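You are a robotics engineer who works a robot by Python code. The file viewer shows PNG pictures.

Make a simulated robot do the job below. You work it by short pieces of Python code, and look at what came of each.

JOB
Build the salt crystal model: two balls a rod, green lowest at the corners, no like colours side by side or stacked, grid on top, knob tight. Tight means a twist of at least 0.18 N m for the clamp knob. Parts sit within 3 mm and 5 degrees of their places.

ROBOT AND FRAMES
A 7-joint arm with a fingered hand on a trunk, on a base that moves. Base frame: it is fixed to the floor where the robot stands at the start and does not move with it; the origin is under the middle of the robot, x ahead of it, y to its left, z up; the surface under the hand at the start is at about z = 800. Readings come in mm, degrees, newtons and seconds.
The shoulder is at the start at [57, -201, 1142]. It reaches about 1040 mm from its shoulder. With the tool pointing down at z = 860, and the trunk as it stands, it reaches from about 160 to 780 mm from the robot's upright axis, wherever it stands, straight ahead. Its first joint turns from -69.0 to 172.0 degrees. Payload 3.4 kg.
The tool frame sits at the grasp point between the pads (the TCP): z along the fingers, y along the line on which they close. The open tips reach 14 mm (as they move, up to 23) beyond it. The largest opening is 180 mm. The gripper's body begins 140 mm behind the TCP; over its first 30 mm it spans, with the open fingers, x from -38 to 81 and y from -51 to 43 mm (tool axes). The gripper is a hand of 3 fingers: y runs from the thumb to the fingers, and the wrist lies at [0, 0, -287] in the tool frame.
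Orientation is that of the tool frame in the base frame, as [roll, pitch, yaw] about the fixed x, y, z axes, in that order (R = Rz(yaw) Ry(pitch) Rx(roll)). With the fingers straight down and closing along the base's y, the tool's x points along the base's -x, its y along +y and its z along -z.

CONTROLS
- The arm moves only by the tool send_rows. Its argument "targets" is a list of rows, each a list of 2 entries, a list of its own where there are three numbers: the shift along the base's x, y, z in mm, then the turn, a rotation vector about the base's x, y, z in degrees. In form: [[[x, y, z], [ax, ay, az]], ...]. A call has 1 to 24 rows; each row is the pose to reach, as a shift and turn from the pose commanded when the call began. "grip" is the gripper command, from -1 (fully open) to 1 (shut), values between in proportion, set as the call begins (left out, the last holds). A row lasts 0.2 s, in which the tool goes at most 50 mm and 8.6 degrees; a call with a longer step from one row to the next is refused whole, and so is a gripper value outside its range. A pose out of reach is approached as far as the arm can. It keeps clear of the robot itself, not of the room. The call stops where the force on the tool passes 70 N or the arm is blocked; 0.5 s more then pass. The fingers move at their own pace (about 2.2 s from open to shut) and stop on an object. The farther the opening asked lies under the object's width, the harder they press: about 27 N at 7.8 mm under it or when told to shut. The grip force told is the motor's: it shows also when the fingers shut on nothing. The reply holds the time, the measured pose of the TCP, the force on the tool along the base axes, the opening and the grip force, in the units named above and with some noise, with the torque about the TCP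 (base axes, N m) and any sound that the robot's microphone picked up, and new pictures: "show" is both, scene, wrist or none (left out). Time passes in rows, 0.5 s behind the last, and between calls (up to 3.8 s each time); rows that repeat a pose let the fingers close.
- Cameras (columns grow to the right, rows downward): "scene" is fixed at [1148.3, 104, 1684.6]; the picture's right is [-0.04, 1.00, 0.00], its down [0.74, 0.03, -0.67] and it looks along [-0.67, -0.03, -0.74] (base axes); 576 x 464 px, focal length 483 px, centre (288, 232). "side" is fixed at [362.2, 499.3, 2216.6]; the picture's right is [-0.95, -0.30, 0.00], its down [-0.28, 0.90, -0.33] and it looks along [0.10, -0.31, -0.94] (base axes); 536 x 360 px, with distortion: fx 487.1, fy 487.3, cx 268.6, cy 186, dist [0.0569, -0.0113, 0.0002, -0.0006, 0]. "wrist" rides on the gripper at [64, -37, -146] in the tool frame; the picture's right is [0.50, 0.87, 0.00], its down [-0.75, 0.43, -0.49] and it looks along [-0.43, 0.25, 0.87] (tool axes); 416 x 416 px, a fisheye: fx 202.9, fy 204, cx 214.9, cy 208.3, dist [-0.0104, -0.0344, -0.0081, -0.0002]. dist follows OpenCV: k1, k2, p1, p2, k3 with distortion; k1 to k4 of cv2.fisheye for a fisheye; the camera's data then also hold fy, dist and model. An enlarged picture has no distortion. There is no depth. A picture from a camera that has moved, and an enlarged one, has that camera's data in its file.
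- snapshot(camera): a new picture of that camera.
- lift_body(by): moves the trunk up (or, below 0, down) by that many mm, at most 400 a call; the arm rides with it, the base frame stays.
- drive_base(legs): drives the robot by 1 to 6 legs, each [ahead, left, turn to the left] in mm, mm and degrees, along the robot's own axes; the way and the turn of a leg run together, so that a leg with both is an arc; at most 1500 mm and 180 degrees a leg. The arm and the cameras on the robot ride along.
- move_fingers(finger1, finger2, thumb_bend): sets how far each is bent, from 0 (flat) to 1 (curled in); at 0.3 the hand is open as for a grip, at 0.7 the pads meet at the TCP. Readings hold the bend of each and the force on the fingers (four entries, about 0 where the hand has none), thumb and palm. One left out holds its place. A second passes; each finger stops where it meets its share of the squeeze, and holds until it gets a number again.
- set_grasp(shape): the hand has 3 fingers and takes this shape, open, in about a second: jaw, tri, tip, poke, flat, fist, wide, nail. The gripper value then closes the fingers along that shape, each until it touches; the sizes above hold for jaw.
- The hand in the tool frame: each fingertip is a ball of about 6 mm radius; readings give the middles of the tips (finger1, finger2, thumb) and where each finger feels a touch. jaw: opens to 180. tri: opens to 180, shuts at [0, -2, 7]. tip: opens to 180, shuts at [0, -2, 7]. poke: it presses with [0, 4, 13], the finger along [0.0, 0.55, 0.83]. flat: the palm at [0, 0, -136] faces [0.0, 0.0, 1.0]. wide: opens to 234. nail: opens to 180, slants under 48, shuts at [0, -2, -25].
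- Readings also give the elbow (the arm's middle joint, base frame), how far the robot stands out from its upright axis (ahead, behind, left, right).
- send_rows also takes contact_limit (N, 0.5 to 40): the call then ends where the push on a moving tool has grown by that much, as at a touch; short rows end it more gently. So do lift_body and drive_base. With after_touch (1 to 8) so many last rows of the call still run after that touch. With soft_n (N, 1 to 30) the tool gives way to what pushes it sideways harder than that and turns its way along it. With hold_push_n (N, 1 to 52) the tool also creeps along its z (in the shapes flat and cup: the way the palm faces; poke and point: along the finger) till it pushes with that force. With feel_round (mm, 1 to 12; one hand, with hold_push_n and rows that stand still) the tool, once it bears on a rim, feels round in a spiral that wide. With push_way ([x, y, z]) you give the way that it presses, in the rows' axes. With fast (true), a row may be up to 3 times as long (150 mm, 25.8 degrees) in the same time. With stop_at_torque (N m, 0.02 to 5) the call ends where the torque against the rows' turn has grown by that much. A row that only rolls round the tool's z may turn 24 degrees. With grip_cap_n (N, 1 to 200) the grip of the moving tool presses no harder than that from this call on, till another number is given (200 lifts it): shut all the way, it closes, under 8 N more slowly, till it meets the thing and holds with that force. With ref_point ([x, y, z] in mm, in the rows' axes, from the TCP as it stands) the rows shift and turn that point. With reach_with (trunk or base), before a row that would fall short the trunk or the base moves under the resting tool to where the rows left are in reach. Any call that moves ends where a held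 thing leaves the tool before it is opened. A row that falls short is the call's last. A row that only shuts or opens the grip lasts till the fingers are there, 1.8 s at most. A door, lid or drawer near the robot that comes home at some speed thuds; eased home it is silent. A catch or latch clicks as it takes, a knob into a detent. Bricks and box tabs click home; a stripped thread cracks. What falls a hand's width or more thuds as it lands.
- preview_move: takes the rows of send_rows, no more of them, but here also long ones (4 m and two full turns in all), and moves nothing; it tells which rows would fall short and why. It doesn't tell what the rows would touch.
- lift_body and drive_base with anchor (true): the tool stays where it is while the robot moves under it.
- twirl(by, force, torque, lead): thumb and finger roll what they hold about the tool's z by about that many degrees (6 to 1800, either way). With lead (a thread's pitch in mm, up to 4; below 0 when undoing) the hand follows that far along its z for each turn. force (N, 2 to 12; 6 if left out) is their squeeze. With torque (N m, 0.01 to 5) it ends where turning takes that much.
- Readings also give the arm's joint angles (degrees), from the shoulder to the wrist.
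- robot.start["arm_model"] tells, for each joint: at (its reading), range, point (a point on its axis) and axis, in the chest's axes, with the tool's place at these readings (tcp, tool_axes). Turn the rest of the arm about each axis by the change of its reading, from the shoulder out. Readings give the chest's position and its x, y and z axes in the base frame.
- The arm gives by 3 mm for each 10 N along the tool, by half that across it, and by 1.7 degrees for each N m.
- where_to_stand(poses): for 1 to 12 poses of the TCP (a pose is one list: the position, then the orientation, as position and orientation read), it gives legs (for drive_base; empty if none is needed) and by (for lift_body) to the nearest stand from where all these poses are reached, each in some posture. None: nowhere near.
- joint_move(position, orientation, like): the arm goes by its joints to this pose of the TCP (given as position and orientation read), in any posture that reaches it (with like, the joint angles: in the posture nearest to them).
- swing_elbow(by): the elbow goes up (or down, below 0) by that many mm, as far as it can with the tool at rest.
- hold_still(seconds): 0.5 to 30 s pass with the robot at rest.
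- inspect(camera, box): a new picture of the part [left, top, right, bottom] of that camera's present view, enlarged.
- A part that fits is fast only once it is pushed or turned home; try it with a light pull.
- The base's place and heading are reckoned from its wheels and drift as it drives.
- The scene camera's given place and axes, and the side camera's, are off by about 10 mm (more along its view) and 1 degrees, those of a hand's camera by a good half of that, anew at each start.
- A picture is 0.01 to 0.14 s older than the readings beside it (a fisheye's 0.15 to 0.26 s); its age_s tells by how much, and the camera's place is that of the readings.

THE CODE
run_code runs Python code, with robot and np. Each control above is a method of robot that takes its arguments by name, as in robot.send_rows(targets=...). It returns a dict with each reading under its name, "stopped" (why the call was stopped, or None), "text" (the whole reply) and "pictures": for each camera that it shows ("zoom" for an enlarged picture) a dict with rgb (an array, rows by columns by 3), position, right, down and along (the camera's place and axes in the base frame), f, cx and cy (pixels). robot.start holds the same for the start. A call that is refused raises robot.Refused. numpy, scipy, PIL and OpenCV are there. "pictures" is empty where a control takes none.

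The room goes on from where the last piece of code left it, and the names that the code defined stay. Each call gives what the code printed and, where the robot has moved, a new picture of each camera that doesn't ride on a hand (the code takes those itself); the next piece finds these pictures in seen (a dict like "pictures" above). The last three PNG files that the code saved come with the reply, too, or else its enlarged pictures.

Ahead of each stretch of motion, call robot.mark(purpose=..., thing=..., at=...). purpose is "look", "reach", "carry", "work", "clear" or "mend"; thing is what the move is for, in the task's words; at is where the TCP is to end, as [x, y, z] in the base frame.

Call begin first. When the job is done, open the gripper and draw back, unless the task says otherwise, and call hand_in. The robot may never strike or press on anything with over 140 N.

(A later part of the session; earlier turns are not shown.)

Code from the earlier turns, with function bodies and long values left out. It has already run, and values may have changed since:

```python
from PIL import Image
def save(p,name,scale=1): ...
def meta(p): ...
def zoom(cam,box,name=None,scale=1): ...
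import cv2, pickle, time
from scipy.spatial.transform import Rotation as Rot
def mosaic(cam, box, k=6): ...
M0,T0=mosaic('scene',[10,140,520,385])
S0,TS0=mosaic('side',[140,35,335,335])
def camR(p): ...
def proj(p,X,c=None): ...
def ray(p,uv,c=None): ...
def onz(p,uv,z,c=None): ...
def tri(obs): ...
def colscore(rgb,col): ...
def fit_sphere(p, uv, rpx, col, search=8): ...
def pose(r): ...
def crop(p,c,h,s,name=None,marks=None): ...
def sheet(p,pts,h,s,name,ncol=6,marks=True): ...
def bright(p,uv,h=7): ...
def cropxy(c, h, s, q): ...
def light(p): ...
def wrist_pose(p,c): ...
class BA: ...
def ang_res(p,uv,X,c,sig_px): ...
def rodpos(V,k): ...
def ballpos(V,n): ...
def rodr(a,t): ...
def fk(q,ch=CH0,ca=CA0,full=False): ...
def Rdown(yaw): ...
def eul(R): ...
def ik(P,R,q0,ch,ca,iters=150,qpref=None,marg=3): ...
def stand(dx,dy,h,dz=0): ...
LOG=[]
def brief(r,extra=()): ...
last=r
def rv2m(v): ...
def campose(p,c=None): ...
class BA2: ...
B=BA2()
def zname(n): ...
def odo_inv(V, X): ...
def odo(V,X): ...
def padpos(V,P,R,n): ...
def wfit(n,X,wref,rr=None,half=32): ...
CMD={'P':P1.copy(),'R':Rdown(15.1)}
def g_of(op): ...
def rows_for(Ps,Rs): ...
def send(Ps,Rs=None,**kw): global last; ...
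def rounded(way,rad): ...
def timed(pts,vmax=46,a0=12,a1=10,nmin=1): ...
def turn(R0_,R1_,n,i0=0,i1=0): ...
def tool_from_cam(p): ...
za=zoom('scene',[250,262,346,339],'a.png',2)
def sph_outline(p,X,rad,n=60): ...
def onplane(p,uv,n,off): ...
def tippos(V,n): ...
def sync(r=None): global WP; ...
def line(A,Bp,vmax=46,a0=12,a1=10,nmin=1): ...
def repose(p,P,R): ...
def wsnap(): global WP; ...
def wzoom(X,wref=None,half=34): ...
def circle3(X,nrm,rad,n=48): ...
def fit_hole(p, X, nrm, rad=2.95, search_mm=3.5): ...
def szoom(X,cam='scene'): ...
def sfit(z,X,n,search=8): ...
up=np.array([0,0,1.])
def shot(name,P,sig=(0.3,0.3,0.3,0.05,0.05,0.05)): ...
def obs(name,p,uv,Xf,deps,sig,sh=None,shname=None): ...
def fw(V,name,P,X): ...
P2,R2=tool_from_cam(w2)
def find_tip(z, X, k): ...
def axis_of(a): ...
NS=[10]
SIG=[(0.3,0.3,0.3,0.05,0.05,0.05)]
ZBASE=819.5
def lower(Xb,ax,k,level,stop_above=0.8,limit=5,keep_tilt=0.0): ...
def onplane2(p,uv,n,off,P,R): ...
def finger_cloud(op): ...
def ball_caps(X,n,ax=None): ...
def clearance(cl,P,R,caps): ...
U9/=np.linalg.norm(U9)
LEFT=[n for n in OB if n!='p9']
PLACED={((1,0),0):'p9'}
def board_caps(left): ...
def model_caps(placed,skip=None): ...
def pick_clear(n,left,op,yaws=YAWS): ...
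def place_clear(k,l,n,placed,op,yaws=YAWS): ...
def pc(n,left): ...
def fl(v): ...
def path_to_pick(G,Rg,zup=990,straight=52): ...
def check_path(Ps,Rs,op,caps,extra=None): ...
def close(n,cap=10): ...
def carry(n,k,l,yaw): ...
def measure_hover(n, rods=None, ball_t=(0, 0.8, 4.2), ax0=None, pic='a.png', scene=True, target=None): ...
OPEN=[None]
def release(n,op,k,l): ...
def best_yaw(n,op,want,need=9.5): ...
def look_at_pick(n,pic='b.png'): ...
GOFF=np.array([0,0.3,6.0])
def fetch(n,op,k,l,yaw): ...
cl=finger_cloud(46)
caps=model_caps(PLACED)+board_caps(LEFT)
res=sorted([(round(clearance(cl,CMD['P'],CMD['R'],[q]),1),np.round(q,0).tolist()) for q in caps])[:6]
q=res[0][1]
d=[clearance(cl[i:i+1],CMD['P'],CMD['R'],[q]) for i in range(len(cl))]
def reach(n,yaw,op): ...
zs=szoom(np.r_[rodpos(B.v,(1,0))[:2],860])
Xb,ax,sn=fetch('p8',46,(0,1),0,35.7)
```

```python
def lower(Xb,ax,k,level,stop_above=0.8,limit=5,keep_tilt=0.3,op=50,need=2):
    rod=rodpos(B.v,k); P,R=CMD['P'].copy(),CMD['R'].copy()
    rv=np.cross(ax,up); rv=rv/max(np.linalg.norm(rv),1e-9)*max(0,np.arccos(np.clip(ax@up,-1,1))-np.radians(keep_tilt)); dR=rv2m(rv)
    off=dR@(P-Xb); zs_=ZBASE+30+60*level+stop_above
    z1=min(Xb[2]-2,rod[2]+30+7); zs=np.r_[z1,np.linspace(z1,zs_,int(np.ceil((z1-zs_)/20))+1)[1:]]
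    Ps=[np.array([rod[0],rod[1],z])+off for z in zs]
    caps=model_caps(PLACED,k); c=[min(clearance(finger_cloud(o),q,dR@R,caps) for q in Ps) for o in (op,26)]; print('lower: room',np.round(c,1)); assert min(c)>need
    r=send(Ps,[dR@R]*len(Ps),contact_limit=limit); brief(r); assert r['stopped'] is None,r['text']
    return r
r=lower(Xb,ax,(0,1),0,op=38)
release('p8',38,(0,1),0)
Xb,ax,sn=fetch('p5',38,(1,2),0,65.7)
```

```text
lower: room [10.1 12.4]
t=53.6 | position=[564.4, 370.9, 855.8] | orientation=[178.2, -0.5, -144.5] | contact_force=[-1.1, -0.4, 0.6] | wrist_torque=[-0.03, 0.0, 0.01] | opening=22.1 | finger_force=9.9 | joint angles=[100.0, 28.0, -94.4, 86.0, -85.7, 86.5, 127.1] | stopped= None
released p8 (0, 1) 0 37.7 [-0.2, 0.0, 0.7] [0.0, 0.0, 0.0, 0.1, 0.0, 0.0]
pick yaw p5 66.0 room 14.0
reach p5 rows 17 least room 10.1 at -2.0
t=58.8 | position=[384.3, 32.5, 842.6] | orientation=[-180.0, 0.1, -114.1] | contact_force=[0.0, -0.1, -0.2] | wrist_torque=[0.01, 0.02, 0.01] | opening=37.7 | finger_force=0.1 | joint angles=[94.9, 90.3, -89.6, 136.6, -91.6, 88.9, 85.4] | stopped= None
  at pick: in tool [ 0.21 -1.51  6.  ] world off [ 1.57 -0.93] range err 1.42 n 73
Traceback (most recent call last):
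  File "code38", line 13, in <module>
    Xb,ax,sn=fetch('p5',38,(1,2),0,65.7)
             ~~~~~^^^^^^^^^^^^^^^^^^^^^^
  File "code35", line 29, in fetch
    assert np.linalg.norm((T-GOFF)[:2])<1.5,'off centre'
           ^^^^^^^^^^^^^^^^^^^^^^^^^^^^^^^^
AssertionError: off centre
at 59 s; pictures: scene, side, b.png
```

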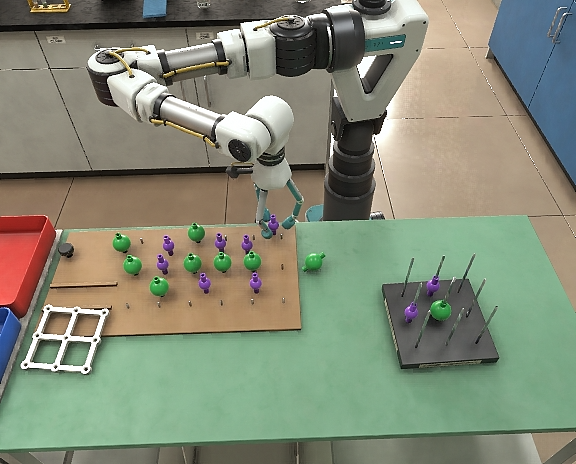

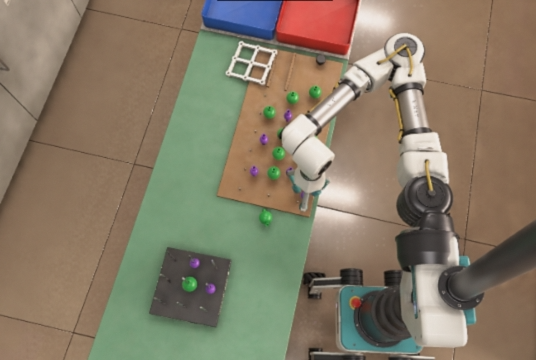

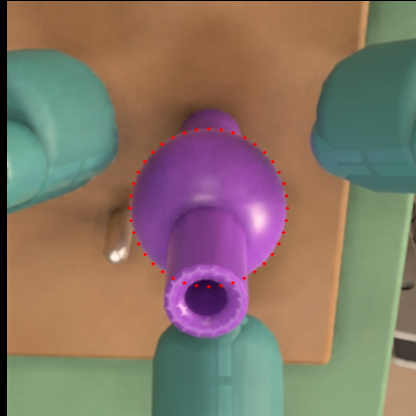

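```python
def centre(T,tol=1.3):
    d=CMD['R']@np.r_[(T-GOFF)[:2],0]
    if np.linalg.norm(d)>tol:
        assert np.linalg.norm(d)<4
        send([CMD['P']+d]); print('  centred by',d.round(2))
def fetch(n,op,k,l,yaw):
    y=best_yaw(n,op,yaw); T=reach(n,y,op); centre(T)
    close(n); carry(n,k,l,yaw)
    return measure_hover(n,target=k)
centre(np.array([0.21,-1.51,6])); close('p5'); carry('p5',(1,2),0,65.7)
Xb,ax,sn=measure_hover('p5',target=(1,2))
print([ (s,B.v[s][:3].round(1)) for s in B.v if s[0]=='s' and s[1:].isdigit()]); B.show('p5','reff')
```

```text
centred by [ 1.57 -0.93  0.  ]
  closed 22.1 [8.9, 9.4, 0.0, 0.0, 9.3, 0.0] [[14.9, 9.4, 6.7], [-14.4, 7.7, 6.4], [-0.2, -15.1, 5.6]]
carry rows 16 least room 7.9 at -2.0
t=64.4 | position=[616.3, 436.9, 999.2] | orientation=[-180.0, 0.2, -114.1] | contact_force=[0.1, -0.2, -0.2] | wrist_torque=[-0.01, -0.04, 0.0] | opening=21.4 | finger_force=10.4 | joint angles=[109.8, 14.0, -88.7, 61.9, -81.3, 99.5, 87.8] | stopped= None
cost 167.8 n 346 it 3
wrist n=56 bore=3.01 scene n=40 used | rods 3 | hand err [ 0.13 -0.14 -0.51  0.02 -0.    0.09] | ball in tool [0.45 1.7  4.04] | tilt [-1.55  0.42]
  bore - rod [-0.22 -0.59 13.46] middle - rod [-1.04 -0.37]
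[('s1', array([ 0.5, -0.2, -1.8])), ('s2', array([-0.1,  0.1, -0.4])), ('s0', array([-0. ,  0. , -0.5])), ('s3', array([ 0.1, -0.3, -0.1])), ('s11', array([-0.2, -0.1,  0.5])), ('s12', array([0.5, 0. , 0.2])), ('s13', array([0.3, 0.2, 0.5])), ('s14', array([0.2, 0.1, 0.1])), ('s15', array([-0.1, -0.3, -0.2])), ('s16', array([-0.8,  0.4,  0.3])), ('s17', array([ 0.1, -0.1, -0.5]))]
p5 [386.08  31.91] +- [0.22 0.23]
reff [19.85 12.88] +- [0.08 0.04]
at 64 s; pictures: scene, side, a.png
```

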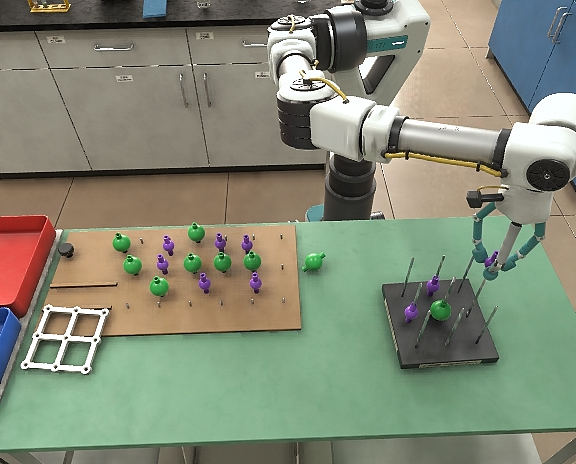

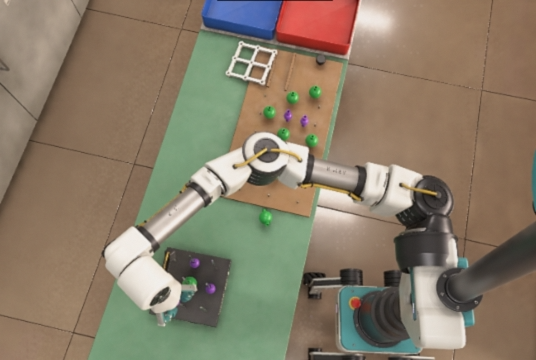

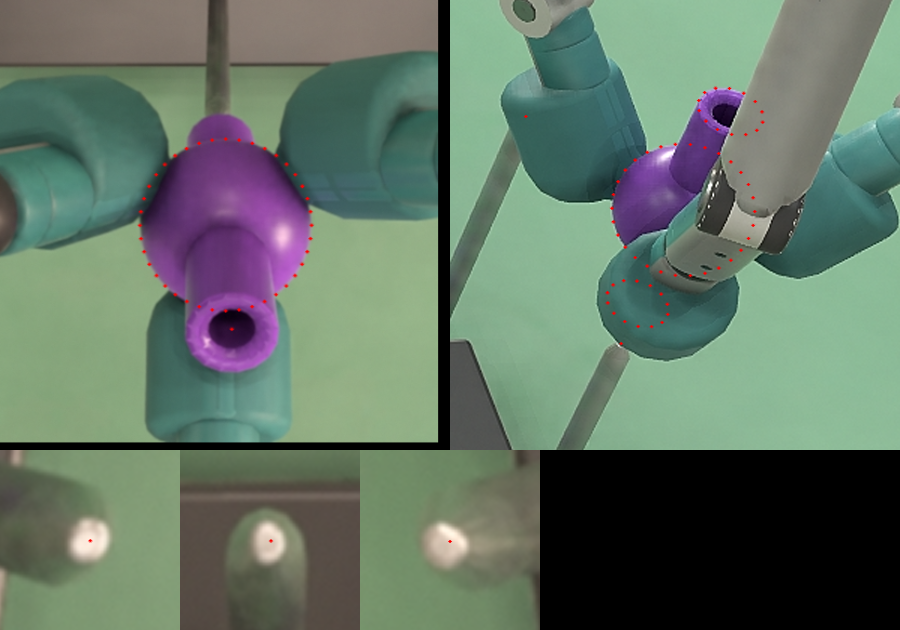

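```python
PICKERR=[((657,98),(0,-0.3)),((715,-229),(-0.96,-0.16)),((638,-71),(0.14,-0.42)),((386,32),(1.57,-0.93))]
B.pr['s16']=(np.zeros(6),np.array([1.2,1.2,0.6,.08,.08,.08])); B.pr['s12']=B.pr['s16']; B.pr['s14']=B.pr['s16']
def pick_ff(X):
    A=np.array([[1,(p[0]-550)/200,(p[1]+100)/200] for p,e in PICKERR]); E=np.array([e for p,e in PICKERR])
    W=np.linalg.solve(A.T@A+0.1*np.eye(3),A.T@E); return np.r_[np.array([1,(X[0]-550)/200,(X[1]+100)/200])@W,0]
def goff(n): return np.array([0,0.3,6.]) if n[0]=='g' else np.array([0.2,1.3,6.])
def reach(n,yaw,op):
    X=ballpos(B.v,n); Rg=Rdown(yaw); G=X-Rg@goff(n)+pick_ff(X)
    Ps,Rs=path_to_pick(G,Rg)
    c=check_path(Ps,Rs,op,[q for q in model_caps(PLACED)+board_caps(LEFT) if min(np.hypot(q[0]-G[0],q[1]-G[1]),np.hypot(q[0]-CMD['P'][0],q[1]-CMD['P'][1]))>5]); print('reach',n,'rows',len(Ps),'least room',c.min().round(1),'at',c.argmin()/4-2)
    assert c.min()>min(2.0,c[0]-0.2)
    robot.mark(purpose='reach',thing=('green' if n[0]=='g' else 'purple')+' ball',at=fl(G))
    kw={} if op==OPEN[0] else {'grip':g_of(op-1)}
    for i in range(0,len(Ps),24): r=send(Ps[i:i+24],Rs[i:i+24],**kw); assert r['stopped'] is None,r['text']
    brief(r); return look_at_pick(n)
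def look_at_pick(n,pic='b.png'):
    X=ballpos(B.v,n); wsnap(); z,f=wfit(n,X,WP,half=40); rr=20 if n[0]=='g' else 13; ci=0 if n[0]=='g' else 1
    C,d=ray(z,f[0]); Xm=C+d[0]*((X[2]-C[2])/d[0][2]); T=CMD['R'].T@(Xm-CMD['P'])
    print('  at pick: in tool',T.round(2),'world off',(Xm-X)[:2].round(2),'range err',round(B.v['reff'][ci]/np.sin(f[1])-np.linalg.norm(Xm-C),2),'n',f[2])
    PICKERR.append((tuple(X[:2]),tuple((Xm-X)[:2])))
    crop(z,f[0],208,1,pic,marks=sph_outline(z,Xm,rr,40)); return T
def centre(T,n,tol=1.3):
    d=CMD['R']@np.r_[(T-goff(n))[:2],0]
    if np.linalg.norm(d)>tol:
        assert np.linalg.norm(d)<4
        send([CMD['P']+d]); print('  centred by',d.round(2))
def carry(n,k,l,yaw):
    rod=rodpos(B.v,k); P=CMD['P']; H=rod+[0,0,30+4+14]; H[:2]-=(Rdown(yaw)@(goff(n)*[1,1,0]))[:2]
    top=max(H[2]+8,1008); d=H[:2]-P[:2]; L=np.linalg.norm(d); zc=P[2]+60+50
    mid=np.r_[H[:2]-d/L*min(190,L*0.5),top]
    pts=rounded([P,[P[0],P[1],zc],mid,[H[0],H[1],top],H],np.array([(55,80),(80,70),(40,8)]))
    Ps=timed(pts,49.3,13,10); Rs=turn(CMD['R'],Rdown(yaw),len(Ps),3,2); rr=20 if n[0]=='g' else 13
    left=[m for m in LEFT if m!=n]; caps=[c for c in model_caps(PLACED)+board_caps(left) if np.hypot(c[0]-P[0],c[1]-P[1])>5]
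    c=check_path(Ps,Rs,2*rr-3,caps,np.array([[0,0,4,rr],[0,0,28,6.5],[0,0,20,6.5]])); print('carry rows',len(Ps),'least room',c.min().round(1),'at',c.argmin()/4-2)
    assert c.min()>3
    robot.mark(purpose='carry',thing=('green' if n[0]=='g' else 'purple')+' ball',at=fl([rod[0],rod[1],ZBASE+35+60*l]))
    for i in range(0,len(Ps),24): r=send(Ps[i:i+24],Rs[i:i+24]); assert r['stopped'] is None,r['text']
    brief(r); LEFT.remove(n); return r
def fetch(n,op,k,l,yaw):
    y=best_yaw(n,op,yaw); T=reach(n,y,op); centre(T,n)
    close(n); carry(n,k,l,yaw)
    return measure_hover(n,target=k)
r=lower(Xb,ax,(1,2),0,op=38)
release('p5',38,(1,2),0)
Xb,ax,sn=fetch('p7',38,(2,1),0,95.7)
```

```text
lower: room [12.8 15.2]
t=71.2 | position=[617.5, 438.4, 855.3] | orientation=[179.0, -0.3, -114.6] | contact_force=[-0.1, -1.1, 2.2] | wrist_torque=[0.04, 0.0, -0.01] | opening=21.9 | finger_force=10.3 | joint angles=[98.8, 15.3, -92.7, 65.1, -86.9, 89.0, 89.3] | stopped= None
released p5 (1, 2) 0 38.1 [-0.2, -0.4, -0.5] [0.0, 0.0, 0.0, 0.0, 0.2, 0.0]
pick yaw p7 114.0 room 10.2
reach p7 rows 18 least room 10.6 at 17.0
t=77.2 | position=[554.9, 4.4, 842.7] | orientation=[-180.0, 0.0, -66.3] | contact_force=[0.3, 0.3, -0.3] | wrist_torque=[0.0, 0.02, 0.01] | opening=38.7 | finger_force=0.0 | joint angles=[95.1, 78.5, -89.0, 106.0, -91.0, 89.2, 18.7] | stopped= None
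  at pick: in tool [-0.77  2.55  6.  ] world off [-1.02 -0.16] range err -1.97 n 69
  centred by [-1.53  0.38 -0.  ]
  closed 24.5 [6.1, 5.9, 0.0, 0.0, 5.7, 0.1] [[13.5, 8.6, 7.0], [-13.6, 7.0, 7.4], [0.1, -18.1, 6.7]]
carry rows 15 least room 9.0 at -2.0
t=83.6 | position=[682.9, 383.5, 999.7] | orientation=[179.9, 0.0, -84.2] | contact_force=[-0.2, -0.6, 0.5] | wrist_torque=[0.0, 0.02, 0.01] | opening=24.1 | finger_force=10.1 | joint angles=[109.0, 16.9, -87.8, 53.2, -84.5, 101.1, 46.3] | stopped= None
cost 181.2 n 367 it 3
wrist n=35 bore=3.01 scene n=52 used bore=3.05 q=1.37 | rods 6 | hand err [ 0.59  0.1  -0.86  0.02 -0.02 -0.02] | ball in tool [ 1.38 -1.46  2.69] | tilt [1.14 0.47]
  bore - rod [ 3.2  -0.91 13.81] middle - rod [ 3.8  -0.66]
at 84 s; pictures: scene, side, b.png, a.png
```

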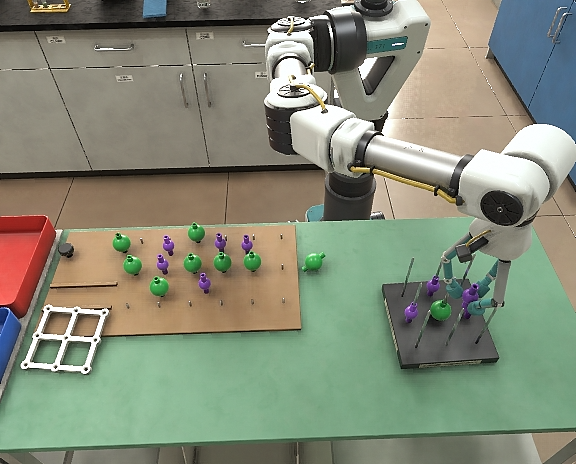

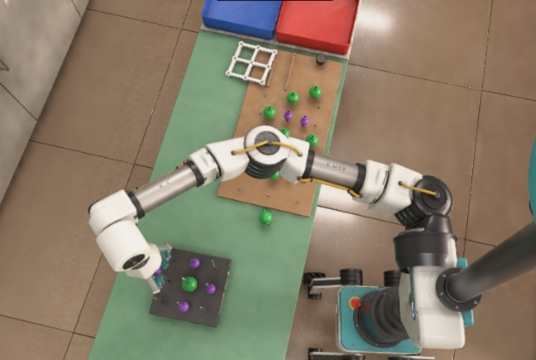

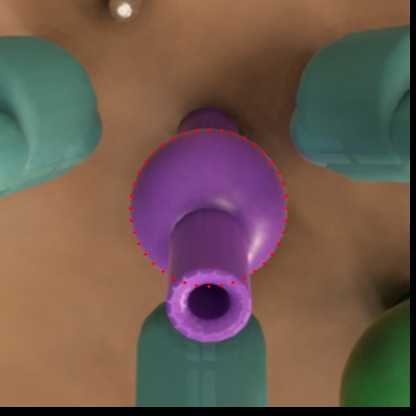

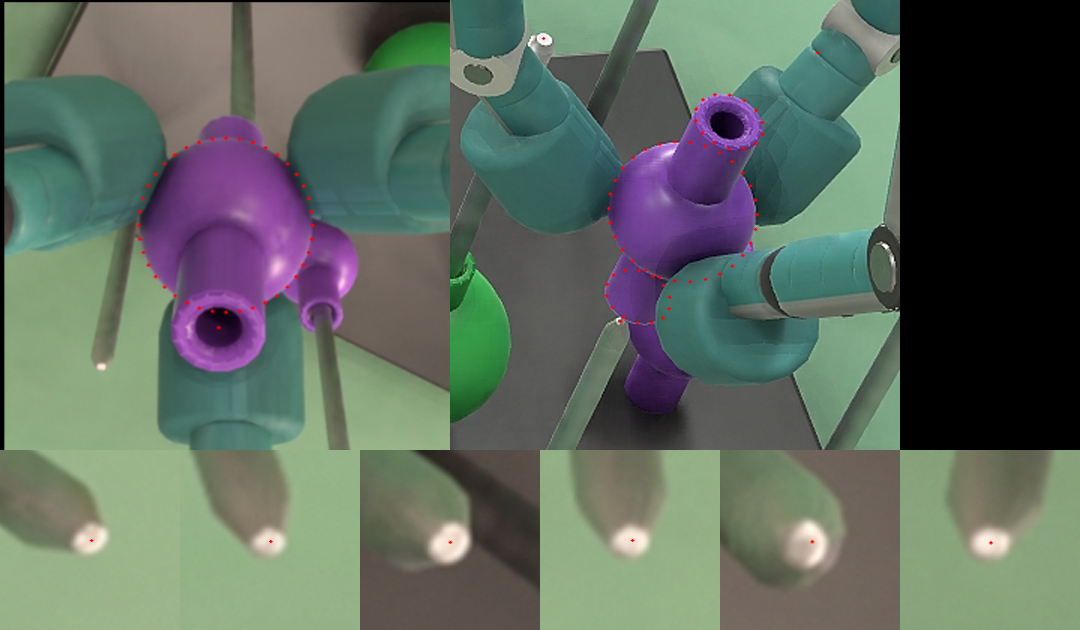

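```python
def goff(n): return np.array([0,0.3,6.]) if n[0]=='g' else np.array([0.2,0.7,6.])
r=lower(Xb,ax,(2,1),0,op=50)
release('p7',50,(2,1),0)
Xb,ax,sn=fetch('g2',50,(2,2),0,92)
```

```text
lower: room [ 9.3 13.5]
t=89.9 | position=[678.0, 384.7, 855.5] | orientation=[-179.0, 0.4, -84.4] | contact_force=[2.2, 0.0, 1.5] | wrist_torque=[0.01, 0.0, -0.02] | opening=25.9 | finger_force=9.5 | joint angles=[98.1, 20.2, -90.7, 61.4, -89.8, 89.1, 50.6] | stopped= None
released p7 (2, 1) 0 48.0 [0.1, 0.5, 0.2] [0.1, 0.0, 0.0, 0.0, 0.1, 0.0]
pick yaw g2 92.0 room 11.0
reach g2 rows 23 least room 9.3 at -2.0
t=97.0 | position=[513.1, -274.1, 843.4] | orientation=[-179.9, 0.1, -88.0] | contact_force=[-0.7, -0.2, -0.1] | wrist_torque=[0.01, 0.04, 0.01] | opening=48.3 | finger_force=0.1 | joint angles=[101.7, 103.5, -93.7, 89.9, -91.3, 90.4, -0.7] | stopped= None
  at pick: in tool [-1.03  1.5   6.  ] world off [-1.19  0.46] range err -0.1 n 77
  centred by [-1.23  0.99 -0.  ]
  closed 36.7 [9.2, 9.5, 0.0, 0.0, 9.4, 0.1] [[20.0, 12.1, 6.8], [-20.0, 12.1, 6.4], [-0.4, -22.9, 5.6]]
carry rows 21 least room 12.8 at 20.0
t=104.3 | position=[675.8, 444.1, 1000.9] | orientation=[-179.9, 0.1, -88.0] | contact_force=[-0.7, 0.6, 0.0] | wrist_torque=[0.03, -0.04, -0.01] | opening=36.2 | finger_force=10.0 | joint angles=[109.2, 8.2, -87.8, 44.6, -84.7, 100.8, 50.1] | stopped= None
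cost 196.4 n 384 it 3
wrist n=72 bore=3.02 scene n=60 used bore=3.03 q=1.44 | rods 4 | hand err [ 0.21  0.47 -0.35  0.04 -0.01  0.03] | ball in tool [ 0.3  -0.92  4.24] | tilt [-0.76 -0.05]
  bore - rod [ 1.89  0.43 13.29] middle - rod [1.5 0.4]
at 104 s; pictures: scene, side, b.png, a.png
```

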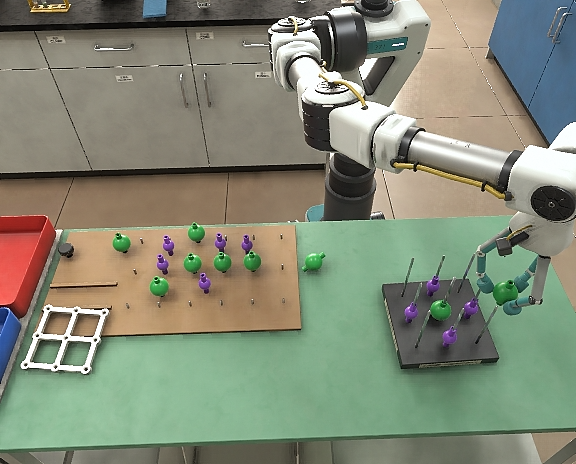

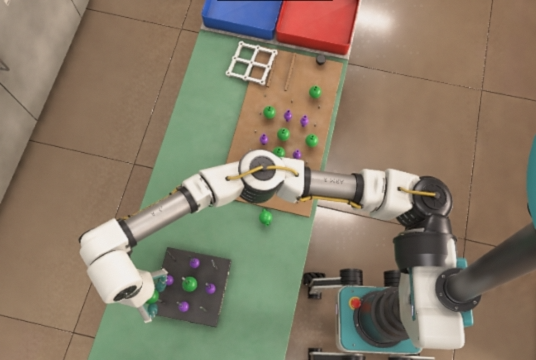

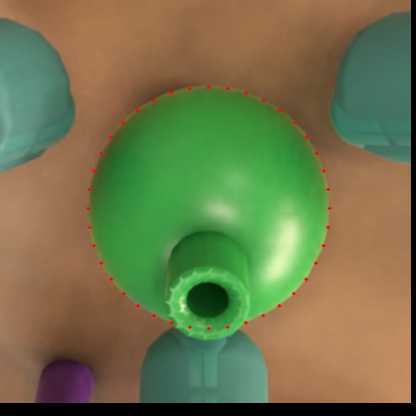

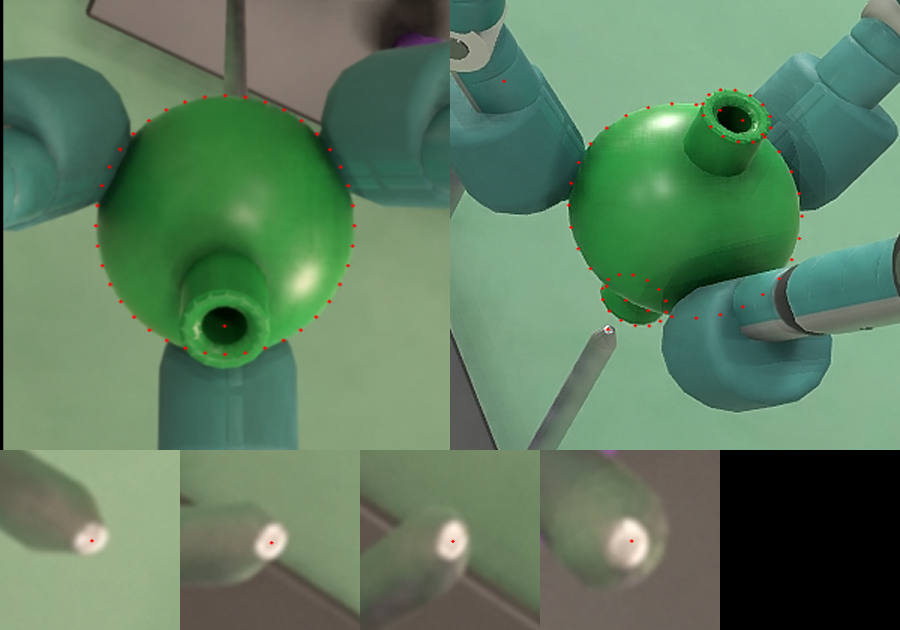

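```python
def pick_ff(X): return np.zeros(3)
def fetch(n,op,k,l,yaw):
    y=best_yaw(n,op,yaw); T=reach(n,y,op); assert np.linalg.norm((T-goff(n))[:2])<2.8,'off centre'
    close(n); carry(n,k,l,yaw)
    return measure_hover(n,target=k)
r=lower(Xb,ax,(2,2),0,op=50)
release('g2',50,(2,2),0)
Xb,ax,sn=fetch('g8',50,(0,2),0,62)
```

```text
lower: room [ 9.1 14.1]
t=110.5 | position=[674.0, 444.0, 855.2] | orientation=[179.4, 0.2, -88.0] | contact_force=[0.3, -0.6, 2.1] | wrist_torque=[0.02, 0.03, 0.02] | opening=36.5 | finger_force=9.5 | joint angles=[98.2, 10.7, -90.9, 50.6, -88.6, 90.2, 52.9] | stopped= None
released g2 (2, 2) 0 50.4 [0.1, 0.5, 0.3] [0.1, 0.0, 0.0, 0.0, 0.1, 0.0]
pick yaw g8 90.0 room 7.3
reach g8 rows 19 least room 7.1 at 18.0
t=116.4 | position=[494.2, -11.3, 843.2] | orientation=[-179.9, -0.1, -90.2] | contact_force=[0.1, -0.2, 0.6] | wrist_torque=[0.0, -0.03, 0.02] | opening=50.5 | finger_force=0.2 | joint angles=[92.9, 86.3, -87.0, 116.6, -91.2, 89.1, 45.5] | stopped= None
  at pick: in tool [-1.1   0.39  6.  ] world off [-0.09  1.1 ] range err -1.0 n 77
  closed 37.6 [8.1, 8.6, 0.1, 0.1, 8.7, 0.0] [[19.8, 12.3, 7.8], [-19.8, 12.3, 7.2], [-0.3, -23.4, 6.3]]
carry rows 16 least room 8.3 at -2.0
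t=121.7 | position=[557.4, 432.1, 1000.4] | orientation=[179.8, 0.1, -118.3] | contact_force=[-0.3, 0.2, -0.7] | wrist_torque=[-0.03, -0.02, 0.01] | opening=37.1 | finger_force=9.7 | joint angles=[109.6, 17.3, -87.1, 75.3, -80.3, 99.3, 102.3] | stopped= None
cost 204.7 n 397 it 3
wrist n=80 bore=3.05 scene n=69 used | rods 3 | hand err [ 0.26 -0.14  0.11 -0.01 -0.   -0.03] | ball in tool [-0.29 -0.36  4.54] | tilt [-0.65 -1.66]
  bore - rod [ 1.41  0.65 13.58] middle - rod [ 1.07 -0.22]
at 122 s; pictures: scene, side, b.png, a.png
```

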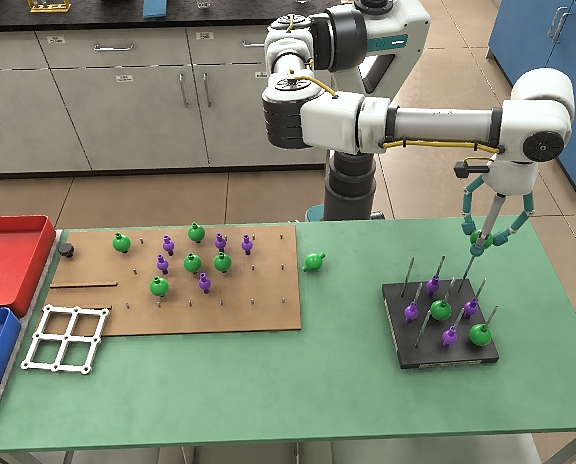

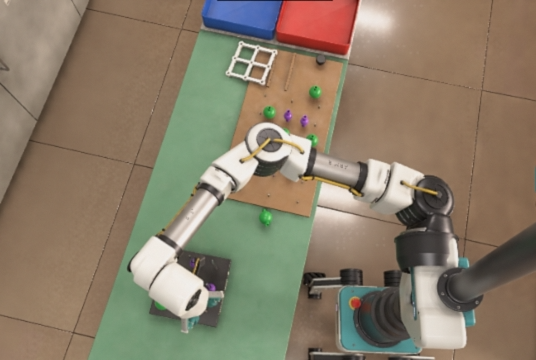

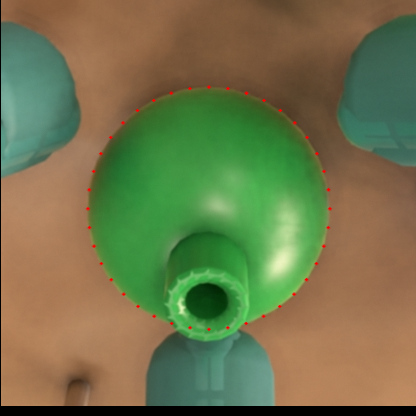

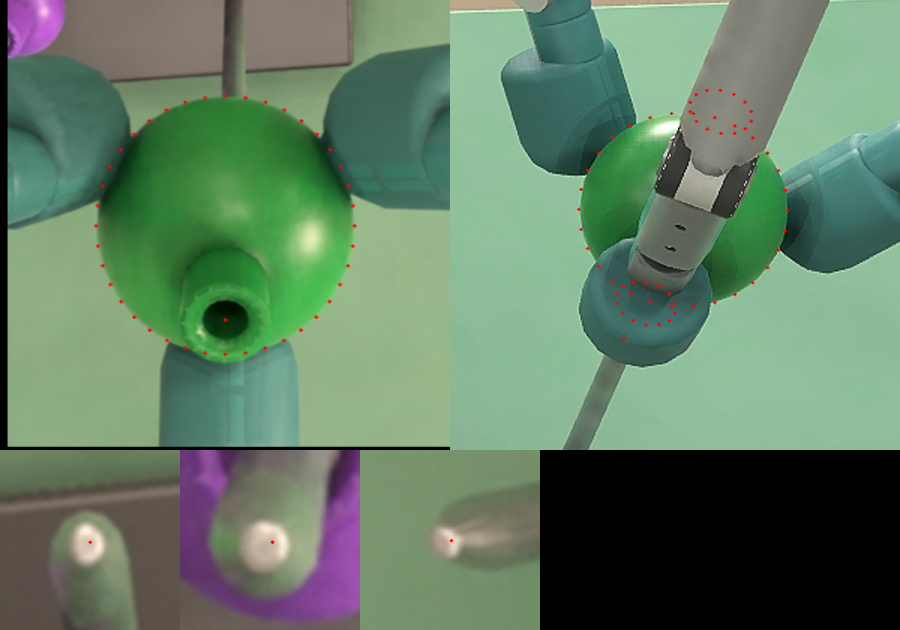

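```python
r=lower(Xb,ax,(0,2),0,op=50)
release('g8',50,(0,2),0)
Xb,ax,sn=fetch('g7',50,(2,0),0,121)
```

```text
lower: room [ 9.9 14.2]
t=128.1 | position=[554.6, 433.6, 855.3] | orientation=[-179.6, -1.5, -118.2] | contact_force=[0.1, -0.6, 1.1] | wrist_torque=[0.02, 0.02, -0.01] | opening=37.7 | finger_force=10.3 | joint angles=[98.9, 17.4, -92.7, 78.1, -87.9, 89.8, 103.8] | stopped= None
released g8 (0, 2) 0 49.2 [-0.1, 0.2, 0.3] [0.0, 0.0, 0.0, 0.0, 0.0, 0.0]
pick yaw g7 88.0 room 8.6
reach g7 rows 19 least room 8.4 at 18.0
t=133.6 | position=[498.4, -75.4, 843.8] | orientation=[-179.9, 0.0, -92.0] | contact_force=[0.8, -0.1, -0.3] | wrist_torque=[-0.01, -0.03, -0.02] | opening=50.3 | finger_force=0.0 | joint angles=[93.0, 93.4, -87.2, 112.5, -90.7, 88.7, 36.1] | stopped= None
  at pick: in tool [0.2 0.2 6. ] world off [ 0.09 -0.2 ] range err 1.2 n 71
  closed 35.8 [8.0, 8.6, 0.0, 0.1, 8.4, 0.0] [[20.1, 12.1, 7.2], [-19.5, 11.7, 6.1], [0.2, -23.3, 7.2]]
carry rows 16 least room 10.5 at -2.0
t=138.7 | position=[687.3, 324.8, 1000.7] | orientation=[-179.7, 0.1, -58.9] | contact_force=[0.7, -0.6, -1.0] | wrist_torque=[-0.01, 0.0, 0.01] | opening=35.8 | finger_force=9.5 | joint angles=[108.2, 25.1, -85.9, 60.3, -85.9, 102.2, 20.0] | stopped= None
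cost 216.3 n 420 it 3
wrist n=67 bore=3.01 scene n=62 used bore=3.04 q=1.61 | rods 7 | hand err [ 0.43  0.18 -0.57 -0.01 -0.03 -0.01] | ball in tool [ 0.12 -0.09  4.05] | tilt [ 0.36 -0.59]
  bore - rod [ 0.7   0.72 13.16] middle - rod [0.89 0.41]
at 139 s; pictures: scene, side, b.png, a.png
```

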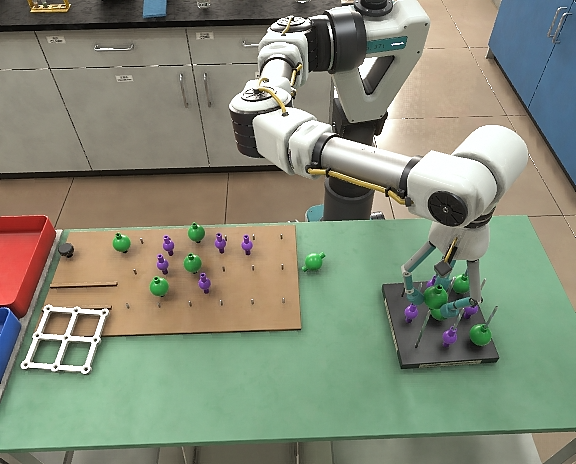

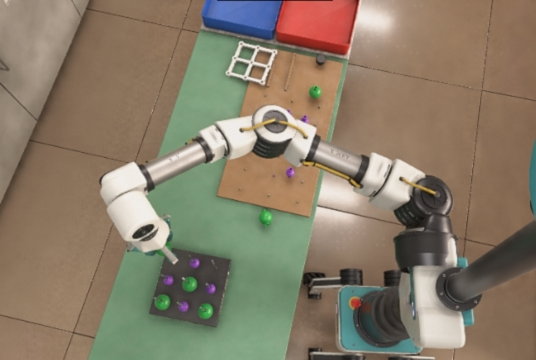

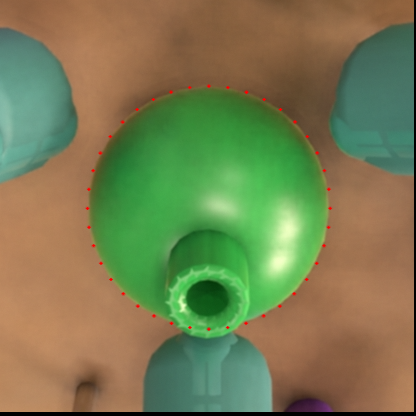

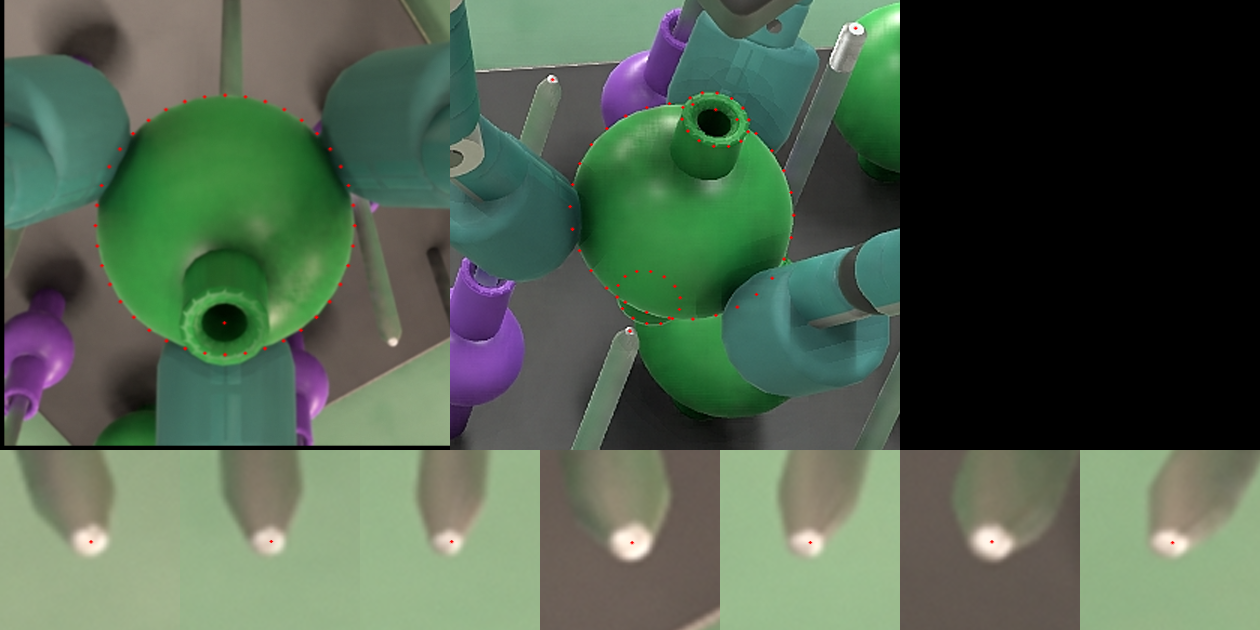

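```python
CH=np.mean([l['chest position'] for l in LOG[-10:]],0); CA=np.mean([l['chest axes'] for l in LOG[-10:]],0).T; U_,_,Vt_=np.linalg.svd(CA); CA=U_@Vt_
X9=ballpos(B.v,'g9'); print(X9,U9,np.degrees(np.arctan2(U9[1],U9[0])),np.degrees(np.arcsin(U9[2])))
collar9=[[*(X9+18*U9),*(X9+25*U9),6.8],[*(X9-18*U9),*(X9-25*U9),6.8]]
for op in [37,50]:
    cl=finger_cloud(op); ys=np.arange(0,120,6.)
    print(op,[(y,round(min(clearance(cl,X9+[0,0,6+dz],Rdown(y),collar9) for dz in ([0] if op<40 else [0,5,10,20,30])),1)) for y in ys])
rv=np.cross(U9,up); rv=rv/np.linalg.norm(rv)*np.arccos(U9[2]); RUP=rv2m(rv)
qnow=np.array(last['joint angles'])
for k in [(0,0)]:
  rod=rodpos(B.v,k); caps=model_caps({**PLACED,((2,0),0):'g7'},k)
  for yp in [57.8,117.8,-2.2]:
    q,e=ik(X9+[0,0,6],Rdown(yp),[95,75,-88,120,-90,89,100-yp],CH,CA)
    for az in [30,45,60,75,90]:
        Rp=rodr([0,0,1],np.radians(az-117.8))@RUP@Rdown(yp); out=[]; qq=q.copy(); rvv=Rot.from_matrix(Rp@Rdown(yp).T).as_rotvec()
        H=np.r_[rod[:2],998]-Rp@[0,0,5]
        for t in np.linspace(0,1,12): qq,e=ik((X9+[0,0,100])*(1-t)+H*t,rv2m(rvv*t)@Rdown(yp),qq,CH,CA,40)
        q1,e1=qq.copy(),e
        for t in np.linspace(0,1,6): qq,e=ik(H-[0,0,148*t],Rp,qq,CH,CA,40)
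        c=min(clearance(finger_cloud(o),H-[0,0,dz],Rp,caps) for dz in np.linspace(0,148,11) for o in (37,54))
        print(yp,az,'turn',round(np.degrees(np.linalg.norm(rvv))),q1.round(0),round(e1,1),qq.round(0),round(e,1),'elbow',fk(qq,CH,CA,True)[2][3].round(0),'room',round(c,1))
```

```text
[479.39322987 126.23181735 818.91720579] [-0.40500053  0.7690236   0.49454755] 117.77319831396336 29.639919753880953
37 [(np.float64(0.0), 2.0), (np.float64(6.0), 0.7), (np.float64(12.0), -0.4), (np.float64(18.0), -1.3), (np.float64(24.0), -1.8), (np.float64(30.0), -1.8), (np.float64(36.0), -1.4), (np.float64(42.0), -0.7), (np.float64(48.0), 0.4), (np.float64(54.0), 1.6), (np.float64(60.0), 1.4), (np.float64(66.0), -0.3), (np.float64(72.0), -1.5), (np.float64(78.0), -2.8), (np.float64(84.0), -3.6), (np.float64(90.0), -3.7), (np.float64(96.0), -3.0), (np.float64(102.0), -1.8), (np.float64(108.0), -0.6), (np.float64(114.0), 1.0)]
50 [(np.float64(0.0), 3.6), (np.float64(6.0), 4.5), (np.float64(12.0), 3.2), (np.float64(18.0), 2.2), (np.float64(24.0), 1.7), (np.float64(30.0), 1.6), (np.float64(36.0), 2.0), (np.float64(42.0), 2.9), (np.float64(48.0), 4.2), (np.float64(54.0), 4.1), (np.float64(60.0), 2.1), (np.float64(66.0), 0.3), (np.float64(72.0), -1.1), (np.float64(78.0), -2.3), (np.float64(84.0), -3.1), (np.float64(90.0), -3.2), (np.float64(96.0), -2.6), (np.float64(102.0), -1.3), (np.float64(108.0), -0.1), (np.float64(114.0), 1.6)]
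57.8 30 turn 103 [  38.   23.   -8.  141. -149.  103.  169.] 18.3 [  11.   29.  -11.  140. -161.   73.  169.] 5.9 elbow [209. -91. 807.] room 1.6
57.8 45 turn 92 [  36.   43.  -10.  137. -128.   81.  169.] 0.0 [  13.   44.  -12.  133. -140.   57.  162.] 0.0 elbow [ 235. -164.  864.] room 12.2
57.8 60 turn 82 [  90.   75.  -80.  127. -100.   34.  161.] 0.0 [  73.   72.  -84.  123. -122.   20.  169.] 0.0 elbow [ 334. -237. 1084.] room 14.4
57.8 75 turn 73 [ 83.  75. -80. 117. -65.  34. 116.] 0.0 [ 65.  72. -83. 112. -59.  19.  94.] 0.0 elbow [ 328. -237. 1065.] room 18.0
57.8 90 turn 66 [ 80.  70. -76. 106. -48.  47.  90.] 0.0 [ 64.  67. -79. 102. -44.  38.  71.] 0.0 elbow [ 347. -218. 1049.] room 19.6
117.8 30 turn 103 [ 111.   57.  -92.  141. -136.   72.  169.] 5.6 [   5.   18.   -4.  140. -161.   74.   95.] 5.6 elbow [161. -34. 775.] room 16.9
117.8 45 turn 92 [  92.   70.  -76.  137. -126.   52.  140.] 0.0 [  75.   67.  -83.  136. -156.   44.  152.] 0.0 elbow [ 359. -216. 1078.] room 14.1
117.8 60 turn 82 [  90.   75.  -80.  127. -100.   34.  101.] 0.0 [  75.   72.  -87.  123. -123.   20.  111.] 0.0 elbow [ 336. -236. 1089.] room 9.7
117.8 75 turn 73 [ 83.  75. -80. 117. -65.  34.  56.] 0.0 [ 65.  72. -83. 112. -59.  19.  34.] 0.0 elbow [ 328. -237. 1065.] room -0.3
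117.8 90 turn 66 [ 80.  70. -76. 106. -48.  47.  30.] 0.0 [ 64.  67. -79. 102. -44.  38.  11.] 0.0 elbow [ 347. -218. 1049.] room -5.6
-2.2 30 turn 103 [ 132.   50. -144.  141.    9.  -53.  142.] 63.7 [ 104.   49. -144.  141.  -14.  -71.  147.] 0.0 elbow [ 442. -126. 1151.] room 16.9
-2.2 45 turn 92 [ 131.   65. -144.  141.    5.  -34.  125.] 37.1 [ 106.   62. -143.  136.  -23.  -44.  138.] 0.0 elbow [ 390. -193. 1147.] room 14.1
-2.2 60 turn 82 [ 135.   72. -144.  123.  -49.    7.  169.] 38.4 [ 105.   69. -137.  127.  -29.  -17.  135.] 0.0 elbow [ 357. -225. 1141.] room 9.7
-2.2 75 turn 73 [ 108.   75. -108.  118.  -56.   27.  169.] 0.0 [  82.   72. -105.  114.  -45.   13.  141.] 0.0 elbow [ 339. -235. 1096.] room -0.3
-2.2 90 turn 66 [ 80.  70. -76. 106. -48.  47. 150.] 0.0 [ 64.  67. -79. 102. -44.  38. 131.] 0.0 elbow [ 347. -218. 1049.] room -5.6
at 139 s; pictures: none, as the robot has not moved
```

```python
r=lower(Xb,ax,(2,0),0,op=50)
cl=finger_cloud(42)[:-6]; W=P2+B.v['s2'][:3]+cl[:,:3]@R2.T
im=cv2.resize(za['rgb'].astype(np.uint8),None,fx=2,fy=2,interpolation=cv2.INTER_CUBIC); mask=np.zeros(im.shape[:2],np.uint8); C=campose(za)[1]
for w_,rad in zip(W,cl[:,3]):
    uv=proj(za,w_)*2+.5; cv2.circle(mask,(int(uv[0]*8),int(uv[1]*8)),int(8*2*za['f']*rad/np.linalg.norm(w_-C)),255,-1,cv2.LINE_8,3)
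cs,_=cv2.findContours(mask,cv2.RETR_EXTERNAL,cv2.CHAIN_APPROX_NONE); cv2.drawContours(im,cs,-1,(255,0,0),1); Image.fromarray(im).save('a.png')
ZB=B.v['zb'][0]-30; ZT=B.v['zt'][0]-30
BC=[onz(M0,np.array(q)/0.6,ZB) for q in [(1028,306.5),(1047.5,678),(216,331.5)]]; print(np.round(BC,1),ZB,ZT)
print([onz(S0,np.array(q)/0.8,ZB).round(1) for q in [(811,866),(369.5,766)]])
```

```text
lower: room [ 8.3 13.4]
t=144.9 | position=[686.8, 323.7, 856.6] | orientation=[-180.0, -0.4, -59.0] | contact_force=[1.3, -0.1, 0.6] | wrist_torque=[0.0, -0.02, 0.0] | opening=36.2 | finger_force=9.9 | joint angles=[97.2, 27.3, -88.9, 65.7, -91.0, 91.1, 22.3] | stopped= None
[[ 357.3   82.2  807.8]
 [ 642.8   98.9  807.8]
 [ 390.5 -465.   807.8]] 807.8001236299384 799.587678872464
[array([355.8,  81.7, 807.8]), array([641.2, 100.2, 807.8])]
at 145 s; pictures: scene, side, a.png
```

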